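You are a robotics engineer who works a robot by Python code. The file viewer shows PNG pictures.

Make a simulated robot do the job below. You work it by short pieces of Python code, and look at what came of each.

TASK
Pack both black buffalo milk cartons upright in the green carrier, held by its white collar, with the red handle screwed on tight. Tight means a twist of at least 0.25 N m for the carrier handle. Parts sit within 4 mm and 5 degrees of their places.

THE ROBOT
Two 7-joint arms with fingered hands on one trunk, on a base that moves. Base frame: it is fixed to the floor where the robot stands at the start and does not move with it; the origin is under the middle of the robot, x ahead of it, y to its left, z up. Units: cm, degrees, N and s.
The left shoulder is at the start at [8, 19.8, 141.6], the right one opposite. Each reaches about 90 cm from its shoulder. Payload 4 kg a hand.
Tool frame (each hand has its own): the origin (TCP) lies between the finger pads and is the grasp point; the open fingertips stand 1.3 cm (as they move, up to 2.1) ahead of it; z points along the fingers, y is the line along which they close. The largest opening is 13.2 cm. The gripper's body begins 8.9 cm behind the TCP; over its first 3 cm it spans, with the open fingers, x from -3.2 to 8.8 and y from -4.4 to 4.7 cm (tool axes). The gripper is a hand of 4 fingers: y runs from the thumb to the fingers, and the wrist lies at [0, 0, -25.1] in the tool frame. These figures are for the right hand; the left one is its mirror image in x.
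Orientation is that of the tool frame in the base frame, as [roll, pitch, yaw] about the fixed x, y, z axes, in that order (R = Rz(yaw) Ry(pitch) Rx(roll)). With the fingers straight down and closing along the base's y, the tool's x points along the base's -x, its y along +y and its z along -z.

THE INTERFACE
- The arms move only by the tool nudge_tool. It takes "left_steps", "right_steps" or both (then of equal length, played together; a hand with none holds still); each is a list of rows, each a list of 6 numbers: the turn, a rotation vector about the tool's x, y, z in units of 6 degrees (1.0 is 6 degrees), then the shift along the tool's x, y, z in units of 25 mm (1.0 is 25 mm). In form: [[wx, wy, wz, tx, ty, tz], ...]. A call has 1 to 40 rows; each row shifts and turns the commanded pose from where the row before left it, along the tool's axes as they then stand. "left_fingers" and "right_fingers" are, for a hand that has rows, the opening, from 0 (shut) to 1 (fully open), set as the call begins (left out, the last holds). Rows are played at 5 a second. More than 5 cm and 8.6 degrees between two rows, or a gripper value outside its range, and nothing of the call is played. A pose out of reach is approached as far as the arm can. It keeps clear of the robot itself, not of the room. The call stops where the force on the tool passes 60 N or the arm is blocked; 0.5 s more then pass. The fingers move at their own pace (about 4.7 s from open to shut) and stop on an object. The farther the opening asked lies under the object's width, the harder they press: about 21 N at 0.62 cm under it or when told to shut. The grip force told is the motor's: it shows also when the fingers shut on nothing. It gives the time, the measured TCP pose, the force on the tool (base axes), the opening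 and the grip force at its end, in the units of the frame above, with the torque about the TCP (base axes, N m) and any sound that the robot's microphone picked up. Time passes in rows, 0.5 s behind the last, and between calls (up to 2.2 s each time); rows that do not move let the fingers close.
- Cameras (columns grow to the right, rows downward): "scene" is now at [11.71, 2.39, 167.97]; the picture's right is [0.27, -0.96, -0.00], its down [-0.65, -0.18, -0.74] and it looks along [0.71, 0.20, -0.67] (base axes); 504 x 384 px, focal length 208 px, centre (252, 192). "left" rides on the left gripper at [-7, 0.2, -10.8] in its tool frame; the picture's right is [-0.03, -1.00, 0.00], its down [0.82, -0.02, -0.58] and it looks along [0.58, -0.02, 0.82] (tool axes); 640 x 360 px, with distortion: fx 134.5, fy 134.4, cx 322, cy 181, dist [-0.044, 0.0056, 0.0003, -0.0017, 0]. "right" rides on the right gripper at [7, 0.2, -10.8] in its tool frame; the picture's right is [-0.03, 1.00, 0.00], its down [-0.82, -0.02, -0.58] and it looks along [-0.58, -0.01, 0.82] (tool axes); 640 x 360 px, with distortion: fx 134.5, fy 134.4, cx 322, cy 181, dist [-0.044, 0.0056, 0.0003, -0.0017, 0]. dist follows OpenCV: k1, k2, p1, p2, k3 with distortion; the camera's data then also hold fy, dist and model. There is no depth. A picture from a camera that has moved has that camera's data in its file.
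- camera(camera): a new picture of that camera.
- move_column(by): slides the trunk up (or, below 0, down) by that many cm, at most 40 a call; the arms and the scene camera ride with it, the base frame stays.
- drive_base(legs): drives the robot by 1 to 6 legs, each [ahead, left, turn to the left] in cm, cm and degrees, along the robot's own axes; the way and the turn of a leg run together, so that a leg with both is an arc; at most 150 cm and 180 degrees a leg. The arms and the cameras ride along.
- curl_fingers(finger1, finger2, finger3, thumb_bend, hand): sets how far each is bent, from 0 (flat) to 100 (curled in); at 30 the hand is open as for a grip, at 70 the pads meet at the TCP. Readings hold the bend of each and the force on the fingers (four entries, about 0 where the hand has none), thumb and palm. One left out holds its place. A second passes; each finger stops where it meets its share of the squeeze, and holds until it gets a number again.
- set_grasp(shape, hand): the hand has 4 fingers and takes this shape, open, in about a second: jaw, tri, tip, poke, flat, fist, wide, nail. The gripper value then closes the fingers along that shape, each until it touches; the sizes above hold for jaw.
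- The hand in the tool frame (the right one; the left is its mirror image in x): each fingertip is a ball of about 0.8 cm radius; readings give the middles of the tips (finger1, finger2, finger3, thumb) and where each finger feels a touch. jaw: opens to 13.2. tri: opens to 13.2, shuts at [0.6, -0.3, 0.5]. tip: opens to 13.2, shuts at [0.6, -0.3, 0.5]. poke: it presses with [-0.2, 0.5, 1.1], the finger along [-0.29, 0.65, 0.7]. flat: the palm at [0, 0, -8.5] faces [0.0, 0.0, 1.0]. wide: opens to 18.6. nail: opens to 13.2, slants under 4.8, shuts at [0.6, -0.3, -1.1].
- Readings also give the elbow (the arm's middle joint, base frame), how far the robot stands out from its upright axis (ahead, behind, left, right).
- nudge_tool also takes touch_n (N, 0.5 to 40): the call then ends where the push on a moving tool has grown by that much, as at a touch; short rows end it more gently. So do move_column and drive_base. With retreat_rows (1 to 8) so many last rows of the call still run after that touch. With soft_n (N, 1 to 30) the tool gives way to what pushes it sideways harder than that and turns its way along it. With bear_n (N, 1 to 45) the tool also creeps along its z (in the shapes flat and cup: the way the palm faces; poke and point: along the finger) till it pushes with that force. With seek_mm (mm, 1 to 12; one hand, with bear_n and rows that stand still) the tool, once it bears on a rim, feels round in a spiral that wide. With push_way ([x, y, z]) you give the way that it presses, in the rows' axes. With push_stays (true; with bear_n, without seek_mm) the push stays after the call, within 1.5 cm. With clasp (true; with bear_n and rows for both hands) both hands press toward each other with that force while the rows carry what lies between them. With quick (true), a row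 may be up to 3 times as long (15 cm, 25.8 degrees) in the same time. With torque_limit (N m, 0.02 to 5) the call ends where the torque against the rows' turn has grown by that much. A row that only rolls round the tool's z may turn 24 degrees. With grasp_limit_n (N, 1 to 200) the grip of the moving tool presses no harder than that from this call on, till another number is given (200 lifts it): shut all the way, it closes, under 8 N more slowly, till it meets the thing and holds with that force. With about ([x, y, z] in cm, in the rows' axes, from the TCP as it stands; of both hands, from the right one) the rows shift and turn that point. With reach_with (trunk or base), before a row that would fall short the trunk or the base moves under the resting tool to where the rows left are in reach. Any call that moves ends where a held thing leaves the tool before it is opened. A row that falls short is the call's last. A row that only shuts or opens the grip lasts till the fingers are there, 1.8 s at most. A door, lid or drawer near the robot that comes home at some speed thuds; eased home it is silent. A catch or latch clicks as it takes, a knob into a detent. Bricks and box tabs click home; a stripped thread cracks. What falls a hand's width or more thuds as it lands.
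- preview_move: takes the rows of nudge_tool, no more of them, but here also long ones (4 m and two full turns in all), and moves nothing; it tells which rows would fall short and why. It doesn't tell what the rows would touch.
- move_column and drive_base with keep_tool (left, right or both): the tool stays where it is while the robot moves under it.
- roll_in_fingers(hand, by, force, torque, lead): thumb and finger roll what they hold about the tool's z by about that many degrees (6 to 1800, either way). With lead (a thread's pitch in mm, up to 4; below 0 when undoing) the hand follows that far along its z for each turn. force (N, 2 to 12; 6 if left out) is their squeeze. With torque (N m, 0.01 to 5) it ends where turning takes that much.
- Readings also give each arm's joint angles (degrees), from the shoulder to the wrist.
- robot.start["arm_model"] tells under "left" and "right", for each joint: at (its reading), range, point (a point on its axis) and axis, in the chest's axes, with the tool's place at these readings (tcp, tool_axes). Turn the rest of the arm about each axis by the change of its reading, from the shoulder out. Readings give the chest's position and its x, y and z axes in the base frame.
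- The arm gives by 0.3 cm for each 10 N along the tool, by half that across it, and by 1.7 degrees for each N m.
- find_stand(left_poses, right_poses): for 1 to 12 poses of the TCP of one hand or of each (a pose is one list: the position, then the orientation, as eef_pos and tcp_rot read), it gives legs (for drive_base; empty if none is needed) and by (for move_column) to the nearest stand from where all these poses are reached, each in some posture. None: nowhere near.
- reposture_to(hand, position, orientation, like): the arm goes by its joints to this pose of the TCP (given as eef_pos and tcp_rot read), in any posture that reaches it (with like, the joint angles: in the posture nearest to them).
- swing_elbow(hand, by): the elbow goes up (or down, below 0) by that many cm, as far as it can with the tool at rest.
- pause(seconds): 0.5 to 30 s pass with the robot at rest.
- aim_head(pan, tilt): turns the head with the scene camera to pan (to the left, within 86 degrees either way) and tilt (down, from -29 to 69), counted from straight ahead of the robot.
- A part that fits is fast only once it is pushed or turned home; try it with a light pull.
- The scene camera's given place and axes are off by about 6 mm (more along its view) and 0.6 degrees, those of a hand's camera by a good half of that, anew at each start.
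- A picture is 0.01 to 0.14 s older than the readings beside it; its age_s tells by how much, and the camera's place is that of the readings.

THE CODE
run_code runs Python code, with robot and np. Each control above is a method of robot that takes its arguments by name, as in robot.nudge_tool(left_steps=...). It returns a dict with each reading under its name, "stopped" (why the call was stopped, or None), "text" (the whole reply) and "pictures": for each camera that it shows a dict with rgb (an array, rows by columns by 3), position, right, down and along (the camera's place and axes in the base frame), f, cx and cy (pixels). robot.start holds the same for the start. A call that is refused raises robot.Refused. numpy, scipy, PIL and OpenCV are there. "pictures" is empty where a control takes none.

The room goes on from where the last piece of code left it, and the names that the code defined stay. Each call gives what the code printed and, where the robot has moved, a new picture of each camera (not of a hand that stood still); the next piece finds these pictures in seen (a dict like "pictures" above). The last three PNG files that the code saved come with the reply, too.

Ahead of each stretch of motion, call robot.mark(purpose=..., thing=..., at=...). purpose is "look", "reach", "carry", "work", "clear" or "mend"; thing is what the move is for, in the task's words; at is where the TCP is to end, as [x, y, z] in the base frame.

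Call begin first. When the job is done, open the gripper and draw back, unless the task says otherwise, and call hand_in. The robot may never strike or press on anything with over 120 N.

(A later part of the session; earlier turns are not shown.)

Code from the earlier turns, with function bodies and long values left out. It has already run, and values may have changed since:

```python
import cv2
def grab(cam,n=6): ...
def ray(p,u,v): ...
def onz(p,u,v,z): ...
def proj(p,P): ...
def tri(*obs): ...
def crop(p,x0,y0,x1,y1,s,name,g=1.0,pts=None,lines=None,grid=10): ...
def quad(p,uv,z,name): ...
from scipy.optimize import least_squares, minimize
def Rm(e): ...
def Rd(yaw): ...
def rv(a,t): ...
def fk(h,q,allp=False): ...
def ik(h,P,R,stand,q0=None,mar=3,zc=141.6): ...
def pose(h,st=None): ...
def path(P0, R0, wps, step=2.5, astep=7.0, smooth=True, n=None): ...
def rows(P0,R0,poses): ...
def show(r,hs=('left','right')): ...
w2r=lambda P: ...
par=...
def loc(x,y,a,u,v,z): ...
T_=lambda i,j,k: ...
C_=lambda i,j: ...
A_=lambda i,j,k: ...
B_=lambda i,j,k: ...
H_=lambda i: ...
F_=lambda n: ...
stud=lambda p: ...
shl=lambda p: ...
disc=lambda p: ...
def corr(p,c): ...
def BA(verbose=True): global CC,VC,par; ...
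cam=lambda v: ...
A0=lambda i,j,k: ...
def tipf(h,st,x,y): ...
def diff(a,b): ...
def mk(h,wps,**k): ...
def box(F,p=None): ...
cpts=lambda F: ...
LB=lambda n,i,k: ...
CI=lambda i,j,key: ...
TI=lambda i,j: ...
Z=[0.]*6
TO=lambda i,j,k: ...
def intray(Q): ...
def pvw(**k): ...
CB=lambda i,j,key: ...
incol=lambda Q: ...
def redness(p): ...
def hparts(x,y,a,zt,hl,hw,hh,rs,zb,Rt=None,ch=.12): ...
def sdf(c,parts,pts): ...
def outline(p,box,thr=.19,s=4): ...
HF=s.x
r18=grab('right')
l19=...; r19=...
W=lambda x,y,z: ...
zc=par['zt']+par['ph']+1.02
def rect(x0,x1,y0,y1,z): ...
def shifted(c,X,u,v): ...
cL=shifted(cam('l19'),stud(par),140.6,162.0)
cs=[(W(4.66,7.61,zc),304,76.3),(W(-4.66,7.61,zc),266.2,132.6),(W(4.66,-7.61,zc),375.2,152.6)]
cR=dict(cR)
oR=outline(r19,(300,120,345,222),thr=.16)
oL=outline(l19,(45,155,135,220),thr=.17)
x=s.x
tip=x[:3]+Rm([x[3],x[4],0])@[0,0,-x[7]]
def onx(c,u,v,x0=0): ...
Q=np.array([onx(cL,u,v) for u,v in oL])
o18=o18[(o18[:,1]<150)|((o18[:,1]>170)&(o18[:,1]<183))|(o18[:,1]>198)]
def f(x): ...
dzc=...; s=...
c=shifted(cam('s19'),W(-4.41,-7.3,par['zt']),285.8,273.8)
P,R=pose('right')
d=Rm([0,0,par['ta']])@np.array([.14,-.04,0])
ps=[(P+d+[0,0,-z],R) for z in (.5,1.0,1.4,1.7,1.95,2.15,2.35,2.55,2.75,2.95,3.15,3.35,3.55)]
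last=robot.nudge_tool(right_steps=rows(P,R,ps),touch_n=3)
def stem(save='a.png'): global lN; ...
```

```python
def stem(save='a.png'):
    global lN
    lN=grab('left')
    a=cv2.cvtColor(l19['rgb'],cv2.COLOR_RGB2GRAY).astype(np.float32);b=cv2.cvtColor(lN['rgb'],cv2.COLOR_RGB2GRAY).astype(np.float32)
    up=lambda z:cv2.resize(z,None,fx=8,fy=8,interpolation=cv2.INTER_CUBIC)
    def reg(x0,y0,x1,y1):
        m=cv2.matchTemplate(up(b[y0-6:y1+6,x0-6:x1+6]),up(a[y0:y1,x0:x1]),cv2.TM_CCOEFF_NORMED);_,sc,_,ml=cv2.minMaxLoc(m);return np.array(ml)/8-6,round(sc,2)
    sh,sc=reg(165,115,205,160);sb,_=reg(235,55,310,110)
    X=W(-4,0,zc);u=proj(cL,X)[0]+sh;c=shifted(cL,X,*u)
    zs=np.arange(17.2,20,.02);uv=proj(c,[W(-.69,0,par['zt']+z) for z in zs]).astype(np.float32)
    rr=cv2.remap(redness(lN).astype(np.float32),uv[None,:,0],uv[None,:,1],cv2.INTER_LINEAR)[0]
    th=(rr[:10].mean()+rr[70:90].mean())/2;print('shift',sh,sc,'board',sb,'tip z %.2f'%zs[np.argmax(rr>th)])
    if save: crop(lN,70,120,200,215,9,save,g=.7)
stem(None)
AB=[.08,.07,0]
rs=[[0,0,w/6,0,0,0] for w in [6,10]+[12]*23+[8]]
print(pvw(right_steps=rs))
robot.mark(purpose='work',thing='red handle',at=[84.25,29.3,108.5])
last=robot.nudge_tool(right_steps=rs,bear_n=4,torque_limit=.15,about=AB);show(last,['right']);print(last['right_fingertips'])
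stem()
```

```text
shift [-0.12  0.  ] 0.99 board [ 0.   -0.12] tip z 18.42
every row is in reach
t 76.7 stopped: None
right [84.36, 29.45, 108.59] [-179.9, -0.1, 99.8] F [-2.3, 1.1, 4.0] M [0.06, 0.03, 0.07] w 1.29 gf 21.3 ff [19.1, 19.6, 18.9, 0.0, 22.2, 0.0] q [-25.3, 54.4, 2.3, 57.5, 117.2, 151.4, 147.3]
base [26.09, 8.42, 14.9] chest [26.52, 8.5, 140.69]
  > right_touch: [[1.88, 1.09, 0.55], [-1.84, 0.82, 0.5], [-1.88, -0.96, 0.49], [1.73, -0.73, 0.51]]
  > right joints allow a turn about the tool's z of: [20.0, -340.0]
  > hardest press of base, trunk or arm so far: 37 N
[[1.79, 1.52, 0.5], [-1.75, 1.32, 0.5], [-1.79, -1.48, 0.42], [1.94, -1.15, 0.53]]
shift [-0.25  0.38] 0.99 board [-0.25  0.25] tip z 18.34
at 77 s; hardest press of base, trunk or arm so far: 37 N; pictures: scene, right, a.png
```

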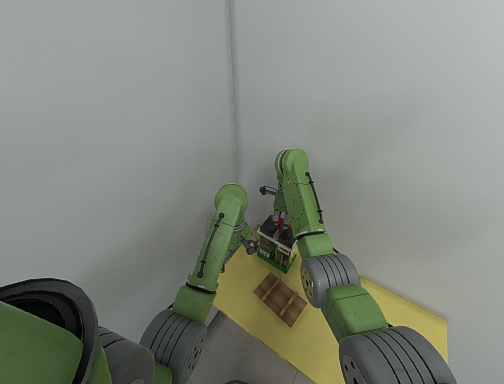

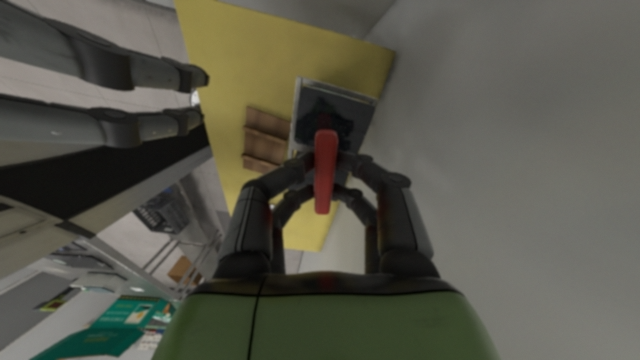

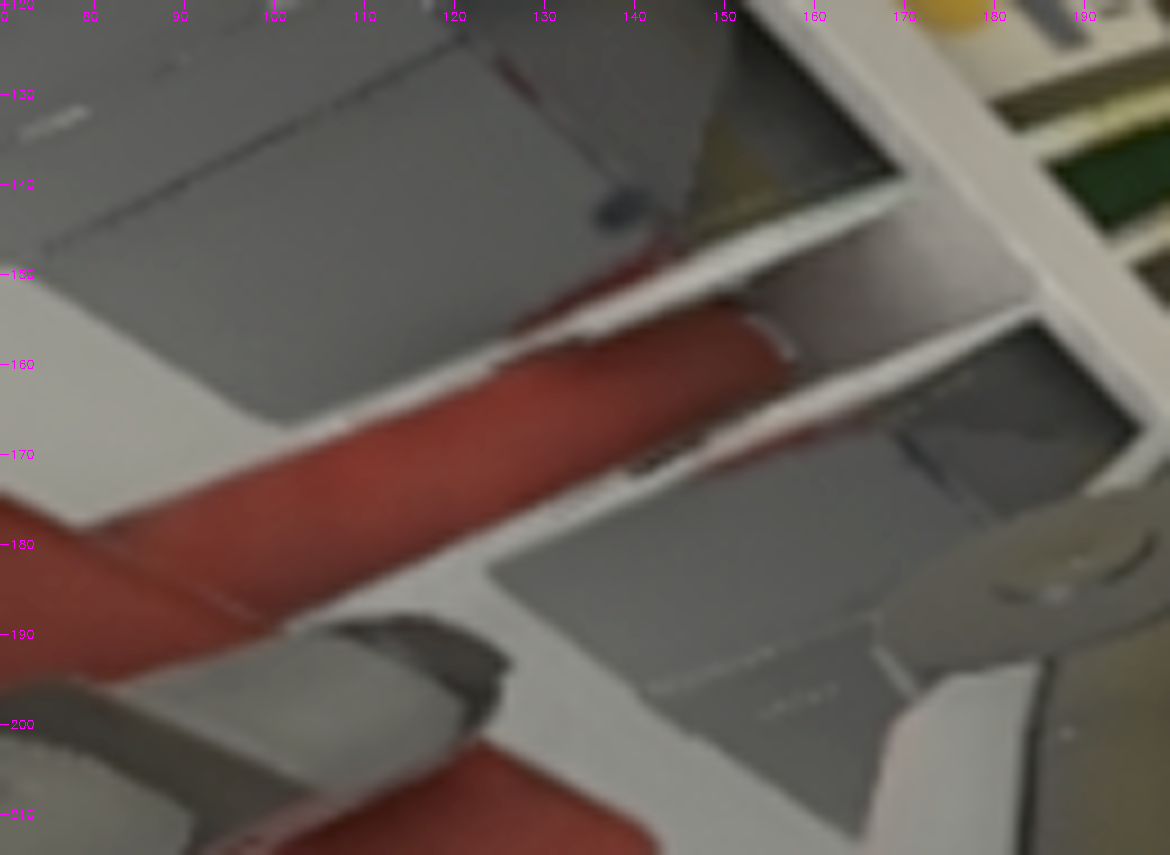

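```python
def regrip(d=(0,0,0)):
    global last
    P,R=pose('right');dt=(R@Rm([0,0,-176])).T@np.array(d,float)/2.5
    rs=[Z,[0,0,-4/6,0,0,-1.3/2.5],[0,0,-8/6,0,0,-1.5/2.5],[0,0,-18.5/6,0,0,0]]+[[0,0,-23.8/6,0,0,0]]*5+[[0,0,-18.5/6,0,0,0],[0,0,-8/6,0,0,1.5/2.5],[0,0,-4/6,float(dt[0]),float(dt[1]),1.3/2.5+float(dt[2])]]
    last=robot.nudge_tool(right_steps=rs,right_fingers=.27,about=AB);show(last,['right'])
def bar():
    rN=grab('right',4);P,R=pose('right');c=corr(rN,CC['r'])
    # camera in the tool frame, free of reading noise
    o=outline(rN,(295,112,350,225),thr=.17);o=o[(o[:,1]<148)|((o[:,1]>171)&(o[:,1]<181))|(o[:,1]>199)]
    c0=cam('r14');s=least_squares(lambda x:sdf(c0,hparts(x[0],x[1],x[2],x[3],*HF[4:8],80,ch=.2)[:1],o),HF[:4],loss='soft_l1',f_scale=.5)
    d=Rd(-26.7).T@(s.x[[0,1,3]]-HF[[0,1,3]]);print('bar vs first grip (tool axes)',d,'yaw',round(s.x[2]-HF[2],1),'rms',round(np.sqrt((s.fun**2).mean()),2));return rN
robot.mark(purpose='work',thing='red handle',at=[84.25,29.3,108.6])
regrip((-.04,0,.08));rN=bar();crop(rN,270,90,380,230,6,'b.png',g=.8);stem()
```

```text
t 80.7 stopped: None
right [84.27, 29.48, 108.64] [-179.8, -0.2, -80.2] F [-0.6, 0.0, -0.4] M [0.03, 0.02, 0.02] w 3.55 gf 0.0 ff [0.1, 0.1, 0.1, 0.0, 0.0, 0.0] q [-25.7, 43.9, 32.6, 31.0, 128.0, 136.9, -21.2]
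base [26.09, 8.42, 14.9] chest [26.74, 8.28, 140.7]
  > right joints allow a turn about the tool's z of: [200.0, -160.0]
  > hardest press of base, trunk or arm so far: 37 N
bar vs first grip (tool axes) [ 0.46 -0.01 -0.62] yaw -4.1 rms 1.23
shift [0.   0.25] 0.99 board [-0.12  0.12] tip z 18.36
at 81 s; hardest press of base, trunk or arm so far: 37 N; pictures: scene, right, b.png, a.png
```

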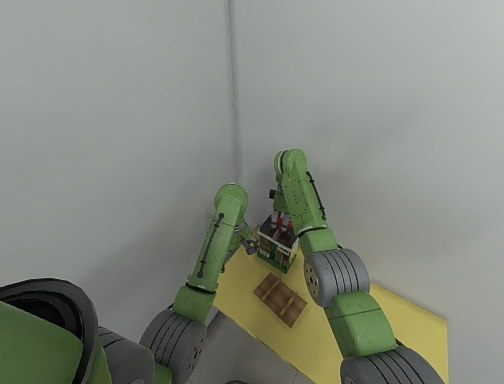

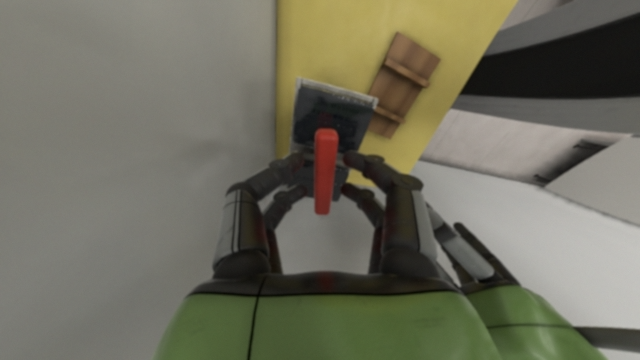

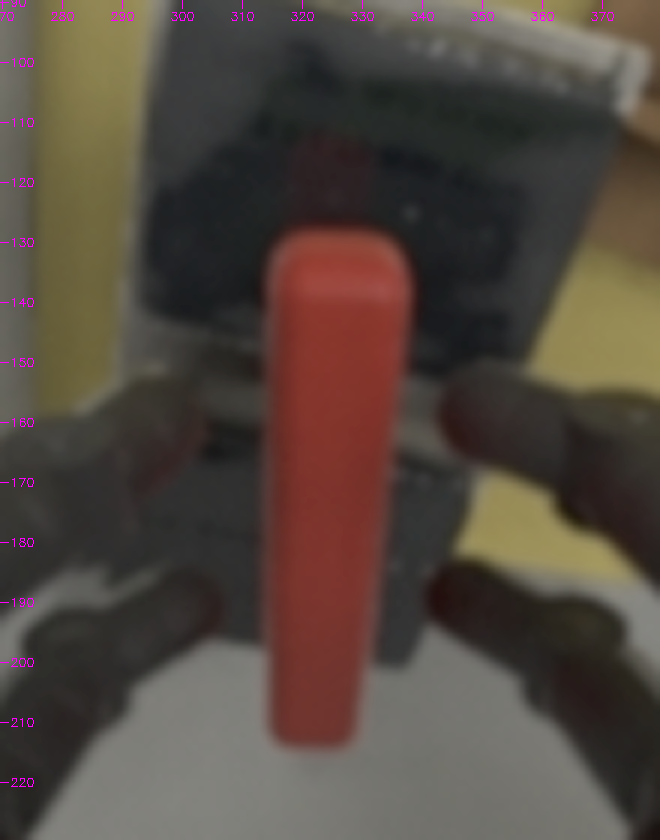

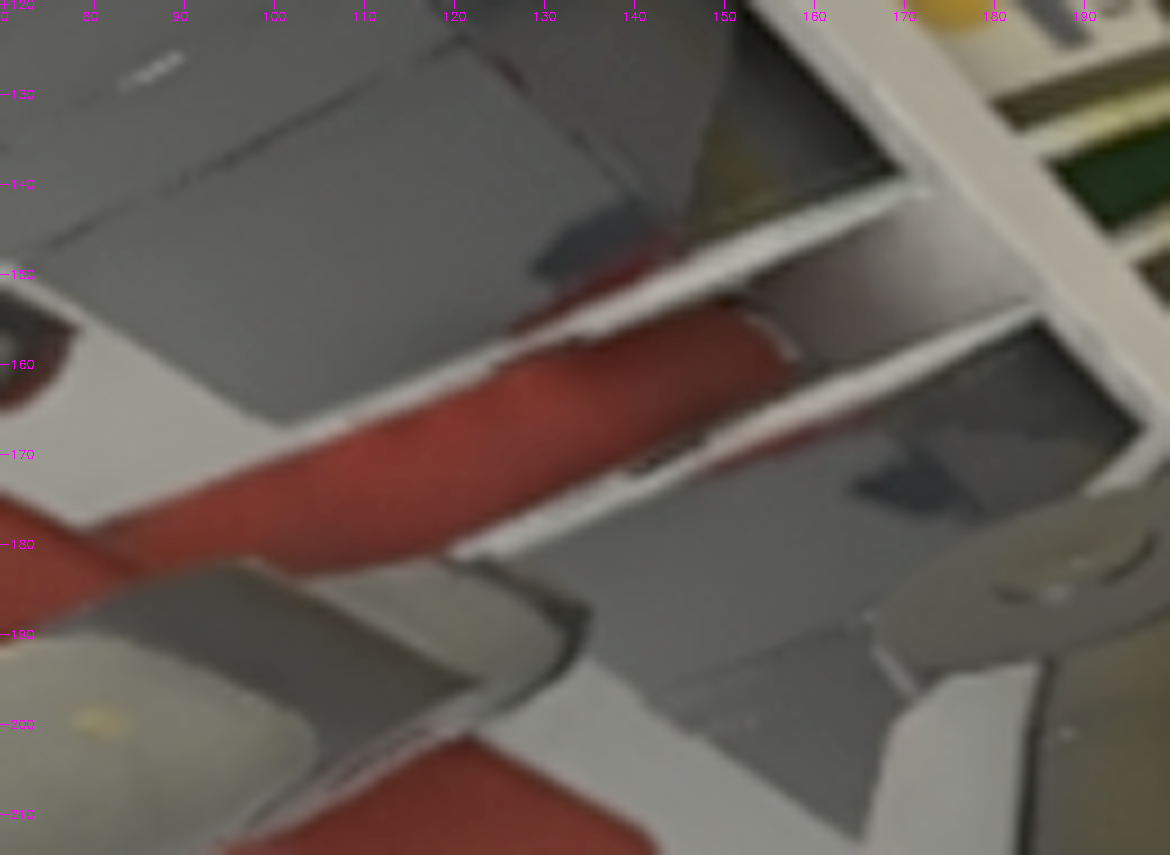

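```python
def turn(ws,tl=.15,close=True):
    global last
    rs=([Z] if close else [])+[[0,0,w/6,0,0,0] for w in ws]
    k=dict(right_fingers=0) if close else {}
    last=robot.nudge_tool(right_steps=rs,bear_n=4,torque_limit=tl,about=AB,**k);show(last,['right']);print(last['right_fingertips'])
robot.mark(purpose='work',thing='red handle',at=[84.25,29.3,108.5])
turn([5,10]+[12]*13+[9]);stem()
```

```text
t 86.1 stopped: None
right [84.26, 29.39, 108.45] [179.9, -0.3, 100.2] F [0.2, -0.9, 5.1] M [0.08, 0.01, 0.05] w 1.36 gf 20.9 ff [19.4, 20.3, 18.0, 0.0, 21.1, 0.1] q [-25.3, 52.9, 5.0, 55.9, 118.4, 149.9, 148.3]
base [26.09, 8.42, 14.9] chest [26.49, 8.19, 140.78]
  > right_touch: [[1.85, 1.01, 0.5], [-1.78, 0.75, 0.49], [-1.94, -0.95, 0.39], [1.84, -0.81, 0.46]]
  > right joints allow a turn about the tool's z of: [20.0, -340.0]
  > hardest press of base, trunk or arm so far: 37 N
[[1.83, 1.5, 0.47], [-1.88, 1.19, 0.5], [-1.82, -1.54, 0.33], [1.73, -1.22, 0.44]]
shift [0.38 0.62] 0.99 board [0.   0.38] tip z 18.30
at 86 s; hardest press of base, trunk or arm so far: 37 N; pictures: scene, right, a.png
```

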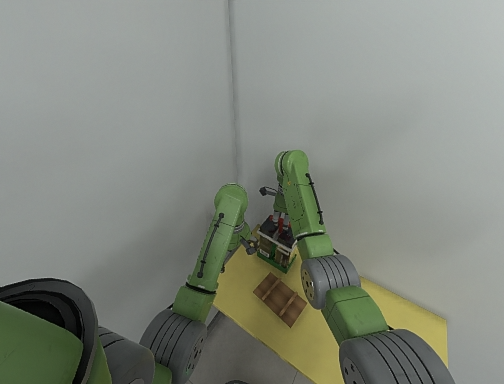

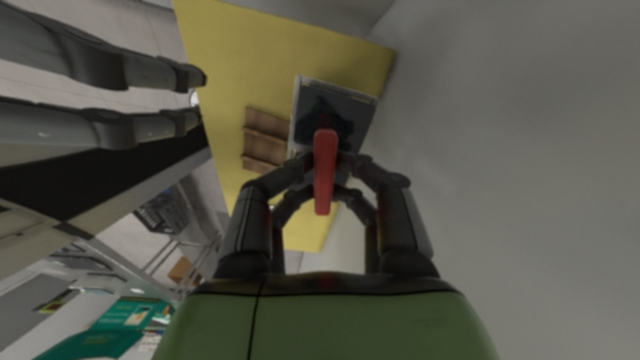

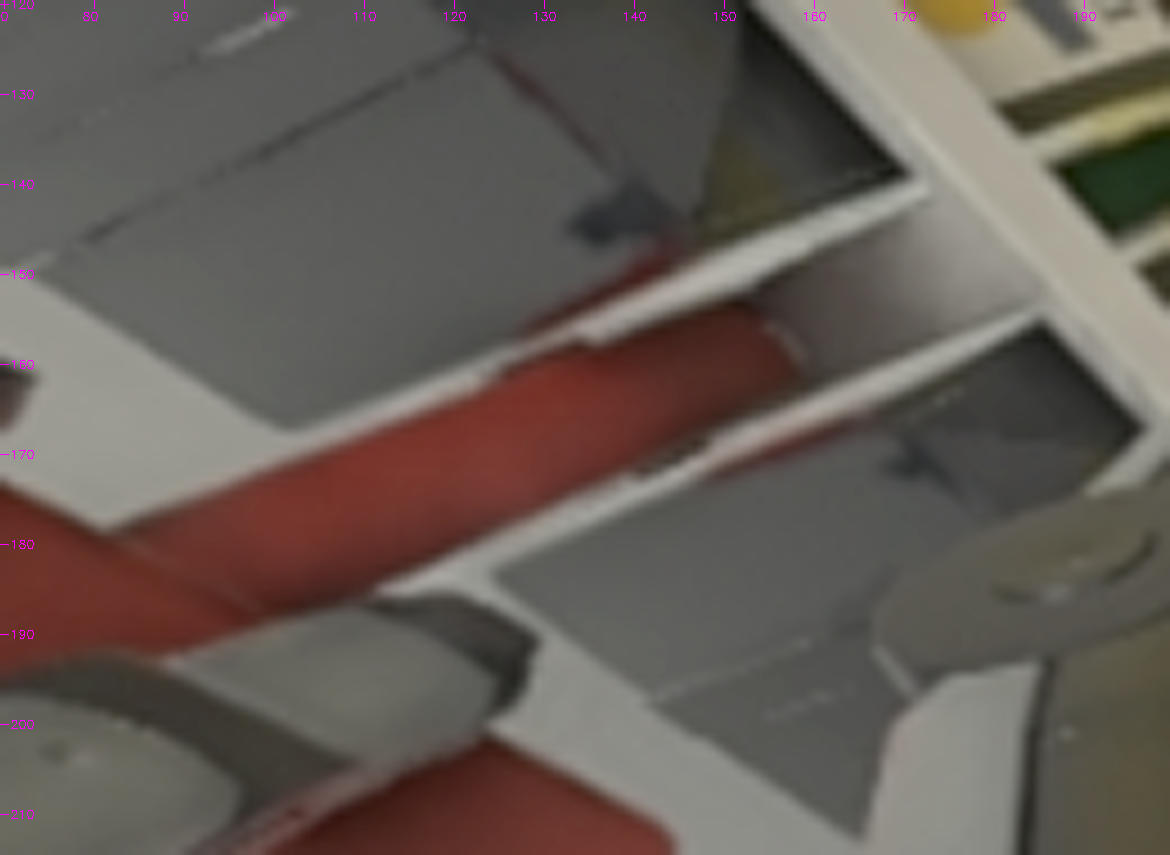

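```python
robot.mark(purpose='work',thing='red handle',at=[84.25,29.3,108.5])
regrip((0,0,.2));rN=grab('right',4);crop(rN,270,90,380,230,5,'b.png',g=.8)
if not last['stopped'] and np.linalg.norm(last['right_ft_force'])<3:
    turn([5,10]+[12]*13+[9]);stem()
```

```text
t 90.0 stopped: None
right [84.51, 29.65, 108.44] [179.8, -0.4, -79.7] F [-0.5, -0.1, 0.1] M [0.01, -0.01, -0.01] w 3.57 gf 0.0 ff [0.0, 0.0, 0.0, 0.1, 0.1, 0.1] q [-25.5, 44.3, 33.7, 28.1, 129.5, 135.0, -20.3]
base [26.09, 8.42, 14.9] chest [26.61, 8.38, 140.74]
  > right joints allow a turn about the tool's z of: [200.0, -160.0]
  > hardest press of base, trunk or arm so far: 37 N
t 95.7 stopped: None
right [84.33, 29.34, 108.23] [180.0, 0.0, 99.9] F [0.3, -2.2, 4.8] M [0.09, -0.01, 0.04] w 1.32 gf 21.2 ff [19.9, 20.1, 18.3, 0.0, 21.5, 0.1] q [-25.4, 52.1, 6.5, 54.5, 119.2, 148.8, 149.5]
base [26.09, 8.42, 14.9] chest [26.5, 8.36, 140.65]
  > right_touch: [[1.88, 1.05, 0.47], [-1.81, 0.85, 0.49], [-1.93, -0.86, 0.41], [1.75, -0.8, 0.5]]
  > right joints allow a turn about the tool's z of: [20.0, -340.0]
  > hardest press of base, trunk or arm so far: 37 N
[[1.84, 1.5, 0.52], [-1.83, 1.3, 0.53], [-1.78, -1.48, 0.35], [1.94, -1.32, 0.55]]
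shift [0.12 0.62] 0.99 board [-0.12  0.38] tip z 18.14
at 96 s; hardest press of base, trunk or arm so far: 37 N; pictures: scene, b.png, a.png
```

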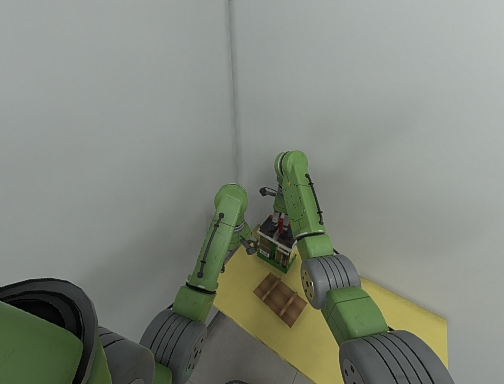

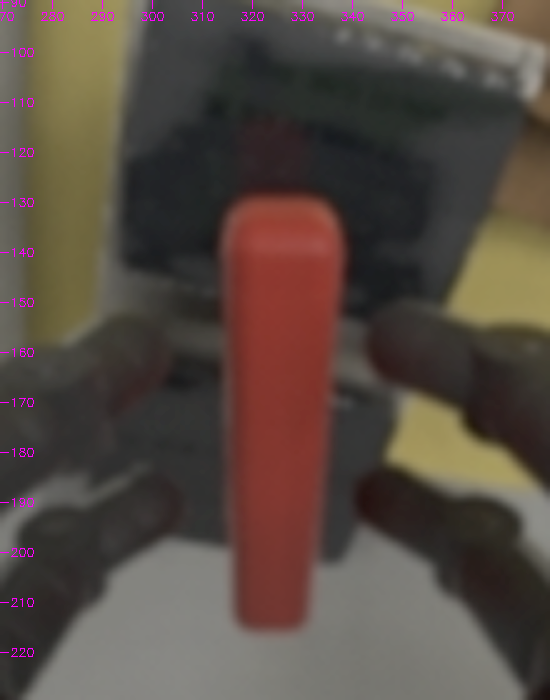

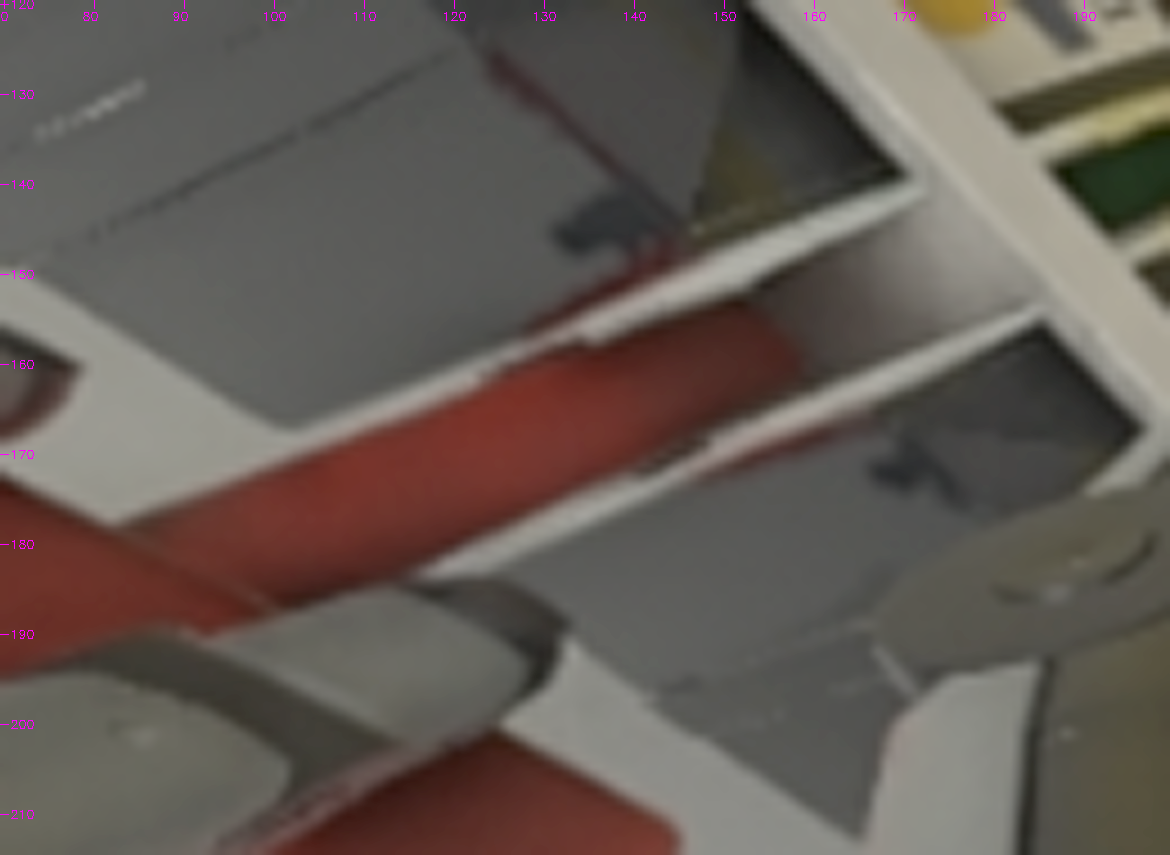

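```python
robot.mark(purpose='work',thing='red handle',at=[84.25,29.3,108.5])
regrip((-.04,-.08,.45));rN=grab('right',4);crop(rN,270,90,380,230,5,'b.png',g=.8)
if not last['stopped'] and np.linalg.norm(last['right_ft_force'])<3:
    turn([5]+[8]*21+[7]);stem()
```

```text
t 99.7 stopped: None
right [84.26, 29.43, 108.42] [-179.9, -0.1, -80.1] F [0.6, 0.0, 0.4] M [-0.04, 0.04, -0.04] w 3.64 gf 0.0 ff [0.0, 0.6, 0.0, 0.0, 0.6, 0.0] q [-25.6, 43.1, 36.4, 25.7, 130.8, 133.0, -18.6]
base [26.09, 8.42, 14.9] chest [26.65, 8.32, 140.98]
  > right_touch: [-, [-0.99, 4.1, -0.98], -, [1.1, -3.05, -0.4]]
  > right joints allow a turn about the tool's z of: [200.0, -160.0]
  > hardest press of base, trunk or arm so far: 37 N
t 109.7 stopped: stopped in row 20 (right hand): the torque grew by the amount asked; the commanded pose is now the measured one
right [84.27, 29.51, 105.49] [179.6, 0.0, 141.6] F [0.6, 2.1, 0.7] M [0.02, 0.01, -0.02] w 0.02 gf 20.6 ff [0.0, 0.6, 0.2, 0.0, 0.1, 0.0] q [-25.5, 47.2, 13.4, 48.0, 127.2, 138.5, 115.9]
base [26.09, 8.43, 14.9] chest [26.65, 8.37, 140.94]
  > right_touch: [-, [-0.93, 3.53, -3.89], -, -]
  > right joints allow a turn about the tool's z of: [60.0, -300.0]
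  > hardest press of base, trunk or arm so far: 37 N
  > stopped in row 20 (right hand): the torque grew by the amount asked; the commanded pose is now the measured one
[[1.76, 0.6, 0.35], [-1.78, 0.46, 0.5], [-1.79, -0.55, 0.44], [1.8, -0.31, 0.53]]
shift [-0.38  0.  ] 0.98 board [-0.25  0.12] tip z 18.16
at 110 s; hardest press of base, trunk or arm so far: 37 N; pictures: scene, right, b.png, a.png
```

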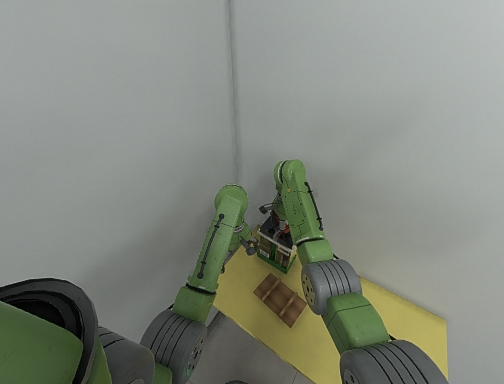

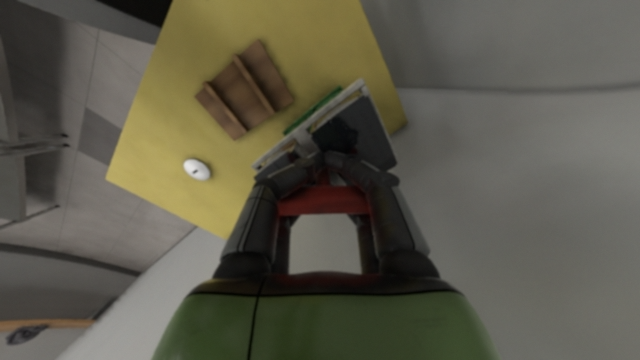

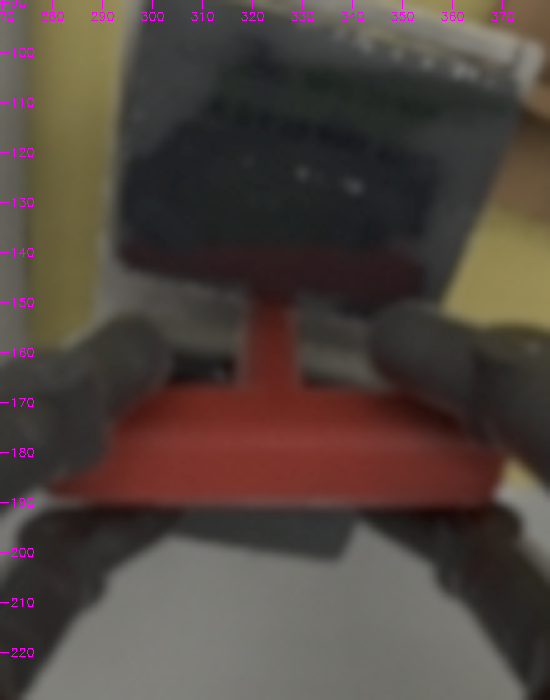

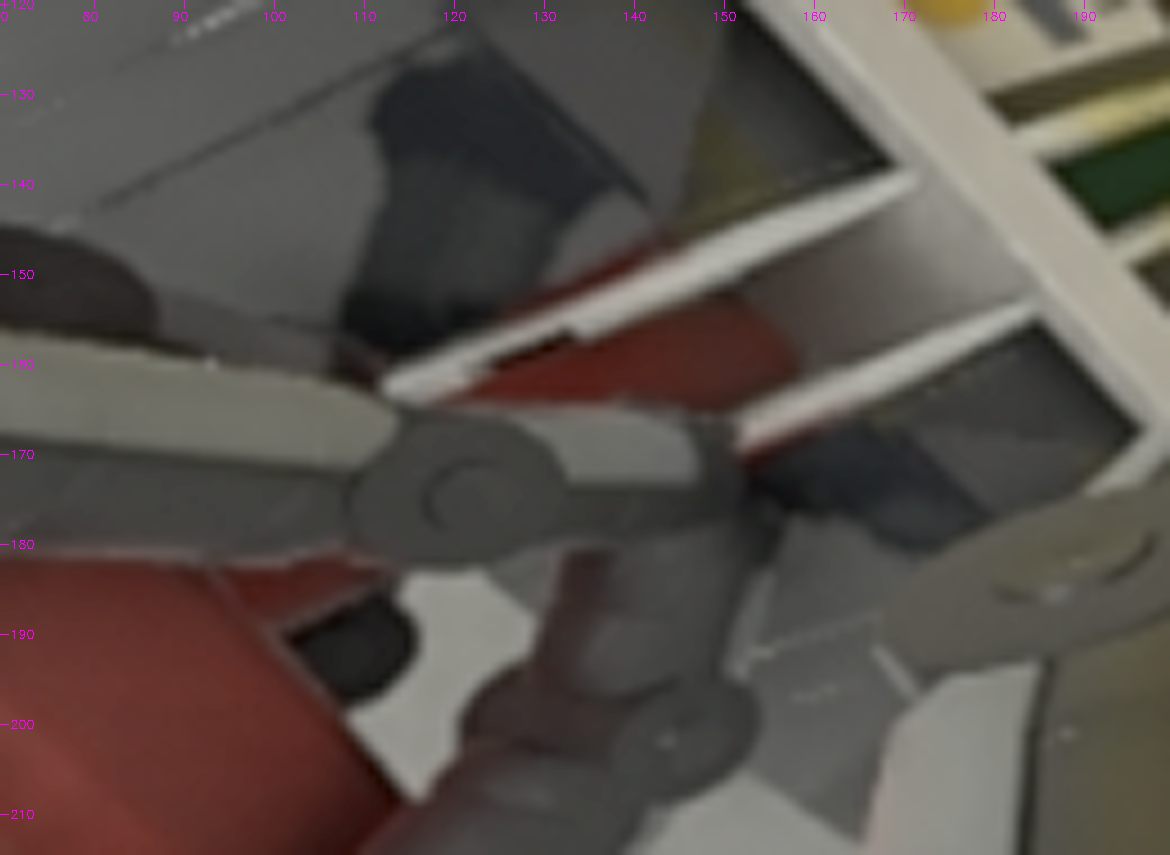

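```python
rs=[[0,0,0,0,0,-z/2.5] for z in(.7,1.4,1.8,1.7)]+[[0,0,-5/6,0,0,-1/2.5],[0,0,-15/6,0,0,0]]+[[0,0,-23/6,0,0,0]]*10+[[0,0,-15/6,0,0,0],[0,0,-6/6,0,0,.8/2.5],[0,0,-1/6,0,0,1.5/2.5],[0,0,0,0,0,1.1/2.5]]
print(np.array(rs).sum(0)*[6,6,6,2.5,2.5,2.5]);pv=pvw(right_steps=rs);print(pv)
if 'every row is in reach' in pv:
    robot.mark(purpose='mend',thing='red handle',at=[84.3,29.4,108.7])
    last=robot.nudge_tool(right_steps=rs,right_fingers=.3,about=AB);show(last,['right'])
    rN=grab('right',4);crop(rN,270,90,380,230,6,'b.png',g=.8);stem()
```

```text
[   0.     0.  -272.     0.     0.    -3.2]
every row is in reach
t 114.1 stopped: None
right [84.2, 29.51, 108.71] [-179.9, -0.1, 53.4] F [0.4, -0.3, 0.7] M [0.0, -0.02, 0.0] w 3.9 gf 0.1 ff [0.0, 0.0, 0.1, 0.0, 0.1, 0.0] q [-25.6, 42.7, 48.4, 9.1, 136.6, 124.2, -146.4]
base [26.09, 8.42, 14.9] chest [26.66, 8.47, 140.64]
  > right joints allow a turn about the tool's z of: [330.0, -20.0]
  > hardest press of base, trunk or arm so far: 37 N
shift [-0.12  0.12] 0.99 board [0. 0.] tip z 18.16
at 114 s; hardest press of base, trunk or arm so far: 37 N; pictures: scene, right, b.png, a.png
```

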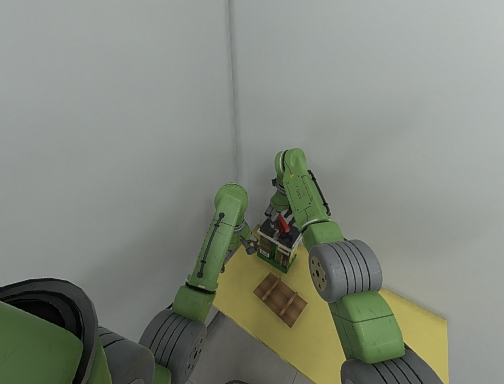

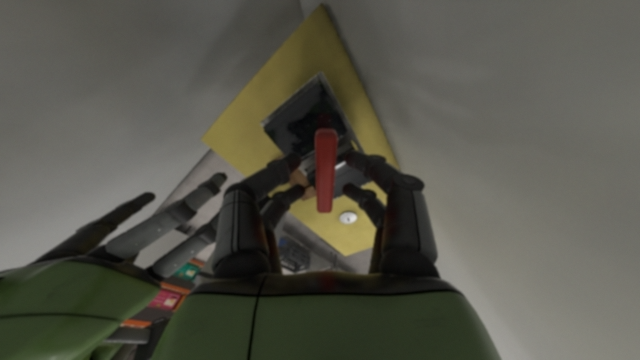

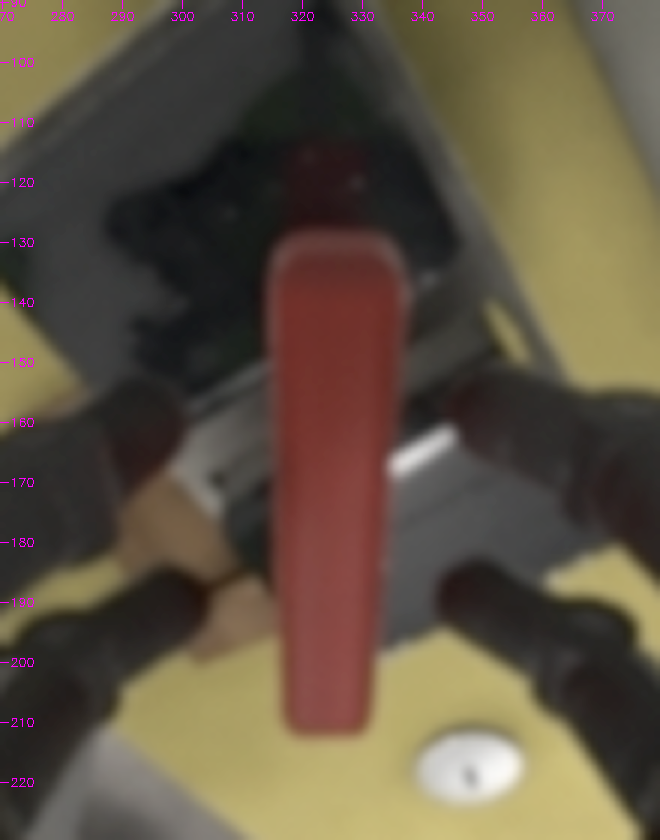

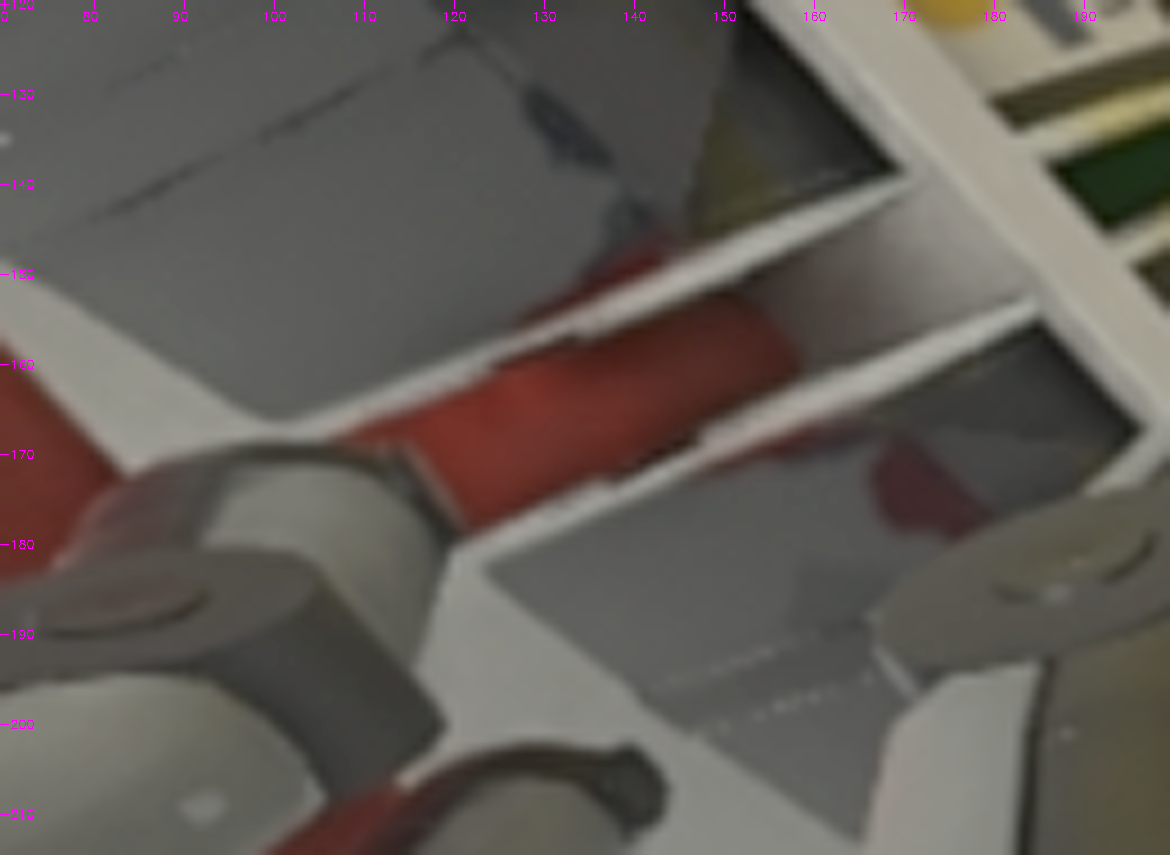

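```python
robot.mark(purpose='work',thing='red handle',at=[84.25,29.4,108.5])
turn([4]+[8]*38);stem()
```

```text
t 124.4 stopped: None
right [84.2, 29.37, 108.46] [179.6, -0.4, 105.5] F [1.3, -1.0, 2.3] M [0.01, -0.03, 0.04] w 1.37 gf 21.3 ff [19.9, 20.9, 19.2, 0.0, 20.3, 0.0] q [-25.4, 53.0, 4.2, 57.2, 117.7, 150.8, 142.3]
base [26.09, 8.42, 14.9] chest [26.57, 8.22, 140.59]
  > right_touch: [[1.9, 1.04, 0.48], [-1.78, 0.97, 0.5], [-1.88, -0.82, 0.42], [1.74, -0.75, 0.37]]
  > right joints allow a turn about the tool's z of: [30.0, -330.0]
  > hardest press of base, trunk or arm so far: 37 N
[[1.79, 1.45, 0.61], [-1.82, 1.39, 0.4], [-1.79, -1.31, 0.4], [1.81, -1.15, 0.31]]
shift [0.5  0.75] 0.99 board [0.  0.5] tip z 18.04
at 124 s; hardest press of base, trunk or arm so far: 37 N; pictures: scene, right, a.png
```

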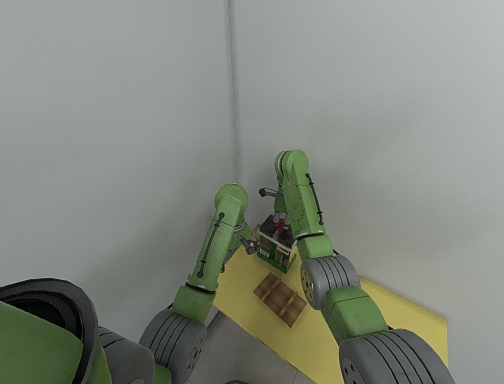

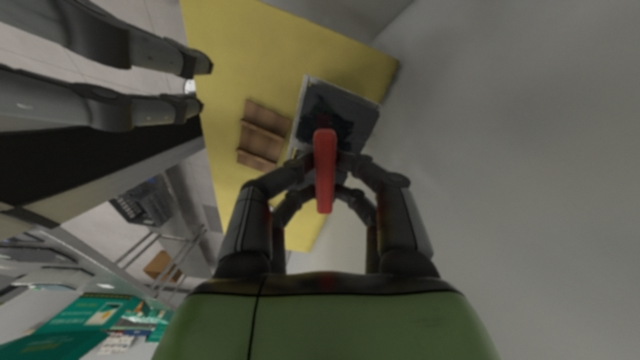

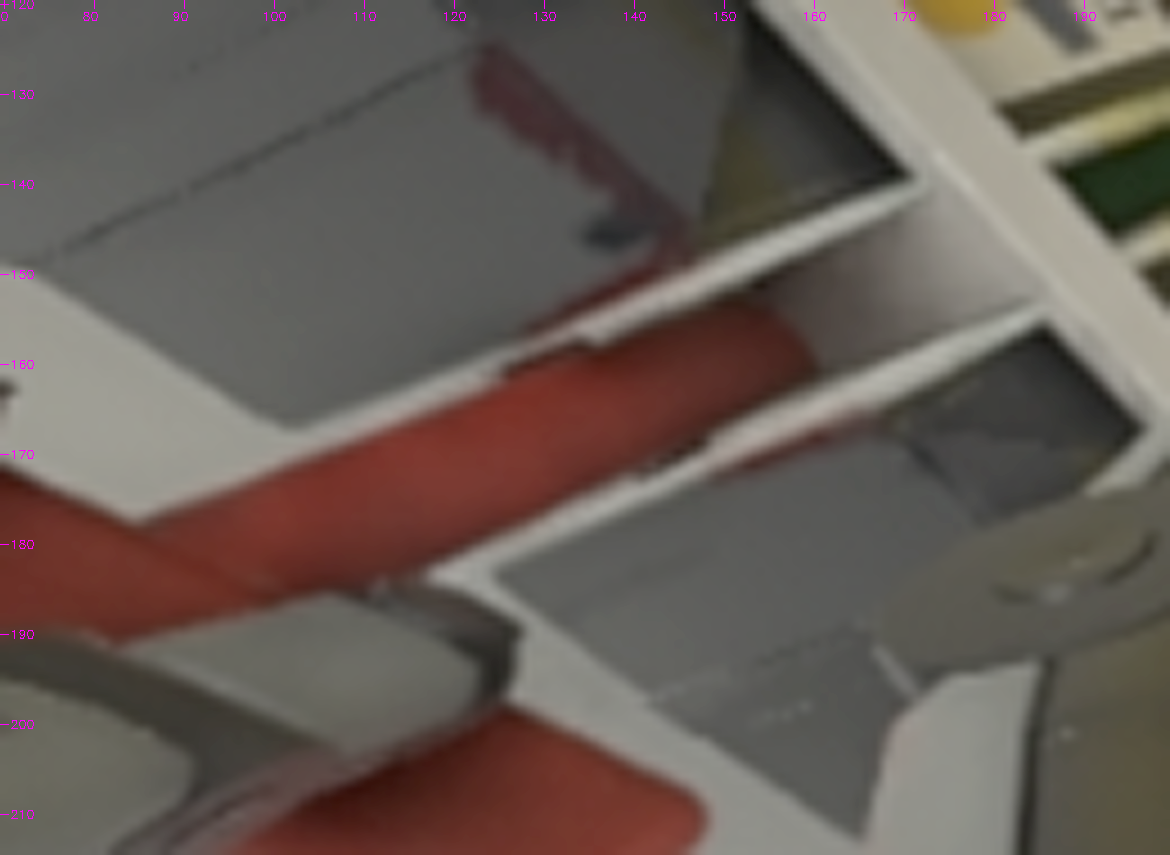

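```python
def regrip(d=(0,0,0)):
    global last
    P,R=pose('right');dt=(R@Rm([0,0,-179])).T@np.array(d,float)/2.5
    rs=[Z,[0,0,0,0,0,-1.2/2.5],[0,0,-1/6,0,0,-1.7/2.5],[0,0,-7/6,0,0,-1.0/2.5],[0,0,-16/6,0,0,0]]+[[0,0,-22/6,0,0,0]]*6+[[0,0,-16/6,0,0,0],[0,0,-7/6,0,0,1.0/2.5],[0,0,-1/6,0,0,1.7/2.5],[0,0,0,float(dt[0]),float(dt[1]),1.2/2.5+float(dt[2])]]
    last=robot.nudge_tool(right_steps=rs,right_fingers=.27,about=AB);show(last,['right'])
robot.mark(purpose='work',thing='red handle',at=[84.25,29.4,108.55])
regrip((.02,-.02,.12));rN=grab('right',4);crop(rN,270,90,380,230,5,'b.png',g=.8)
```

```text
t 128.9 stopped: None
right [84.35, 29.59, 108.57] [-179.7, 0.0, -74.5] F [0.5, 0.7, -0.7] M [0.0, -0.01, 0.02] w 3.57 gf 0.0 ff [0.0, 0.1, 0.0, 0.0, 0.1, 0.0] q [-25.6, 43.1, 36.2, 26.9, 130.1, 134.2, -24.9]
base [26.09, 8.42, 14.9] chest [26.63, 8.38, 140.58]
  > right joints allow a turn about the tool's z of: [210.0, -150.0]
  > hardest press of base, trunk or arm so far: 37 N
at 129 s; hardest press of base, trunk or arm so far: 37 N; pictures: scene, right, b.png
```

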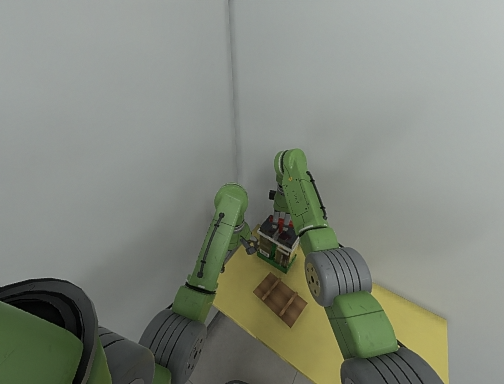

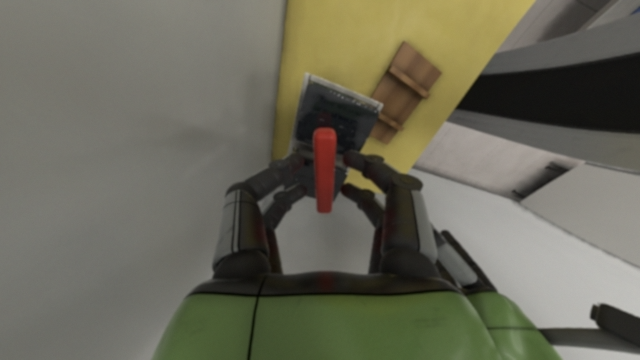

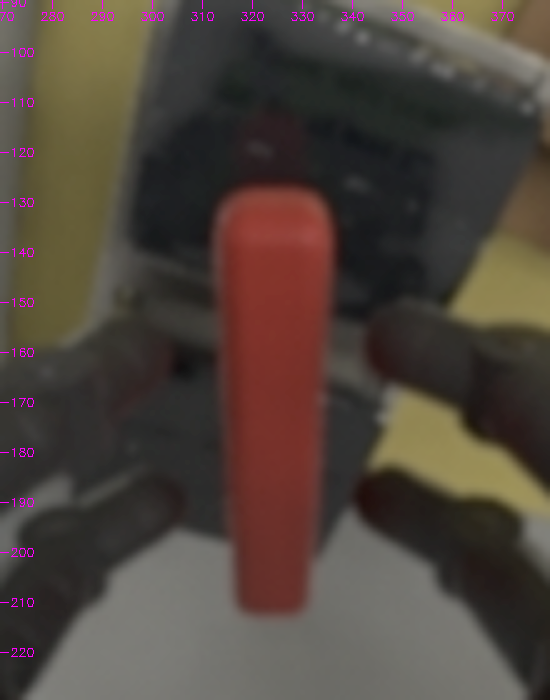

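```python
robot.mark(purpose='work',thing='red handle',at=[84.25,29.4,108.4])
turn([4]+[8]*23);stem()
```

```text
t 135.1 stopped: stopped in row 18 (right hand): the torque grew by the amount asked; the commanded pose is now the measured one
right [84.39, 29.41, 108.28] [-179.8, 0.1, 162.4] F [-0.3, -0.2, 1.0] M [0.01, -0.01, -0.01] w 1.34 gf 20.6 ff [22.2, 18.7, 19.7, 0.0, 20.1, 0.1] q [-25.4, 48.2, 16.8, 46.9, 121.3, 146.0, 89.2]
base [26.09, 8.43, 14.9] chest [26.62, 8.41, 140.57]
  > right_touch: [[1.79, 1.01, 0.52], [-1.79, 0.97, 0.47], [-1.79, -0.78, 0.41], [1.84, -0.78, 0.52]]
  > right joints allow a turn about the tool's z of: [80.0, -280.0]
  > hardest press of base, trunk or arm so far: 37 N
  > stopped in row 18 (right hand): the torque grew by the amount asked; the commanded pose is now the measured one
[[1.78, 1.53, 0.52], [-1.78, 1.36, 0.46], [-1.77, -1.25, 0.43], [1.84, -1.31, 0.5]]
shift [0. 0.] 0.99 board [-0.12 -0.12] tip z 18.04
at 135 s; hardest press of base, trunk or arm so far: 37 N; pictures: scene, right, a.png
```

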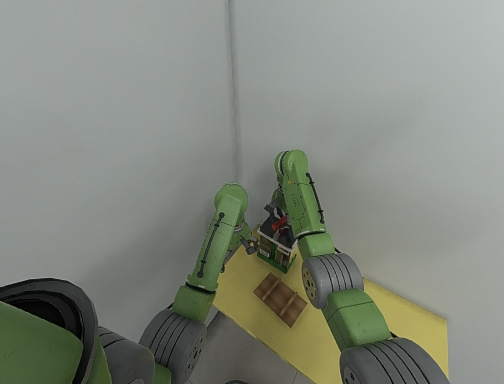

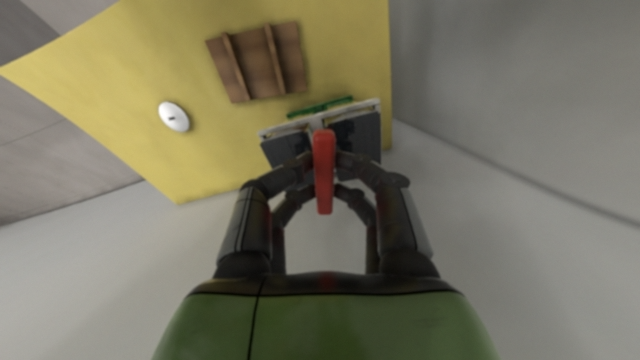

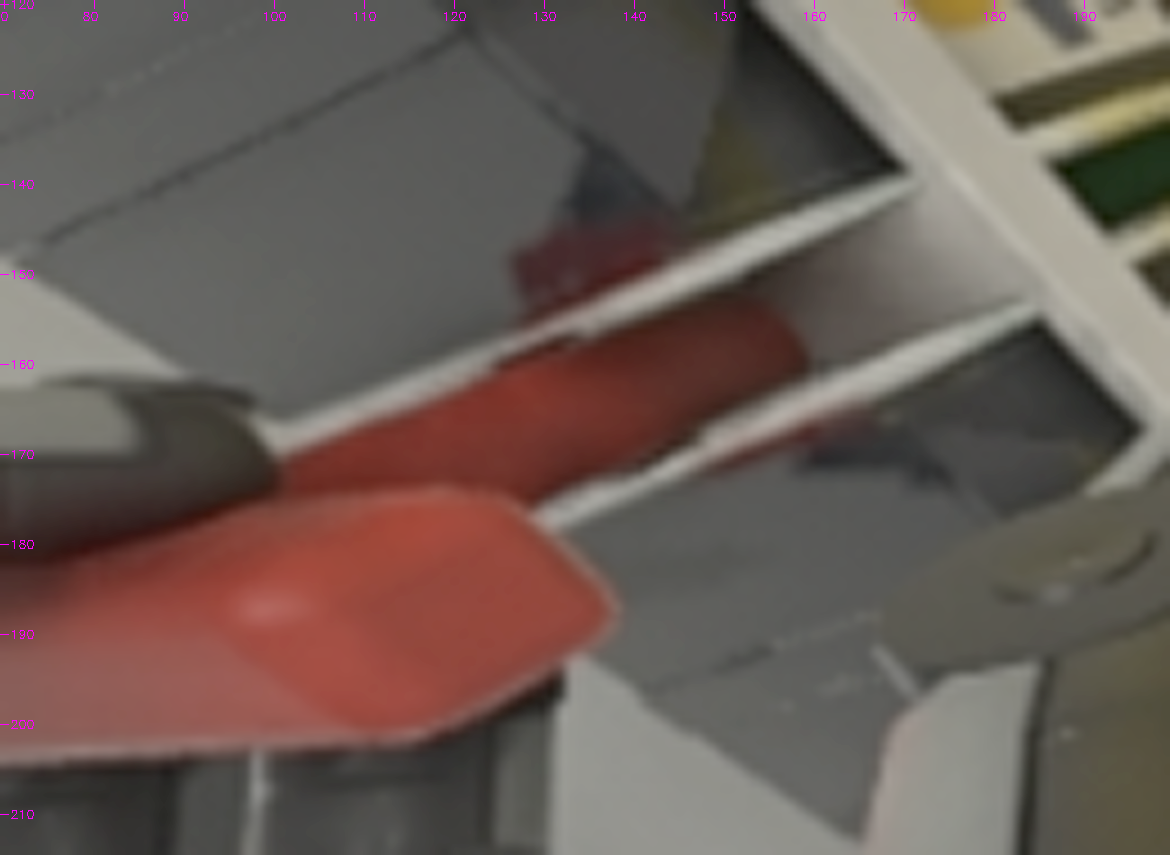

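```python
robot.mark(purpose='work',thing='red handle',at=[84.3,29.4,108.3])
turn([2.5]*9,tl=.36,close=False);stem()
```

```text
t 139.2 stopped: stopped in row 9 (right hand): the torque grew by the amount asked; the commanded pose is now the measured one
right [84.37, 29.42, 108.27] [179.9, 0.1, 142.0] F [-2.3, -0.8, 0.8] M [0.0, 0.04, 0.18] w 1.38 gf 21.2 ff [20.6, 19.2, 18.4, 0.1, 22.8, 0.0] q [-25.4, 49.4, 13.4, 49.6, 120.5, 147.1, 108.8]
base [26.09, 8.42, 14.9] chest [26.53, 8.4, 140.6]
  > right_touch: [[1.76, 0.94, 0.36], [-1.87, 1.09, 0.49], [-1.78, -0.82, 0.36], [1.78, -0.89, 0.52]]
  > right joints allow a turn about the tool's z of: [60.0, -300.0]
  > hardest press of base, trunk or arm so far: 37 N
  > stopped in row 9 (right hand): the torque grew by the amount asked; the commanded pose is now the measured one
[[1.79, 1.35, 0.42], [-1.8, 1.54, 0.48], [-1.77, -1.25, 0.43], [1.84, -1.31, 0.5]]
shift [0.12 0.38] 0.99 board [-0.12  0.12] tip z 18.02
at 139 s; hardest press of base, trunk or arm so far: 37 N; pictures: scene, right, a.png
```

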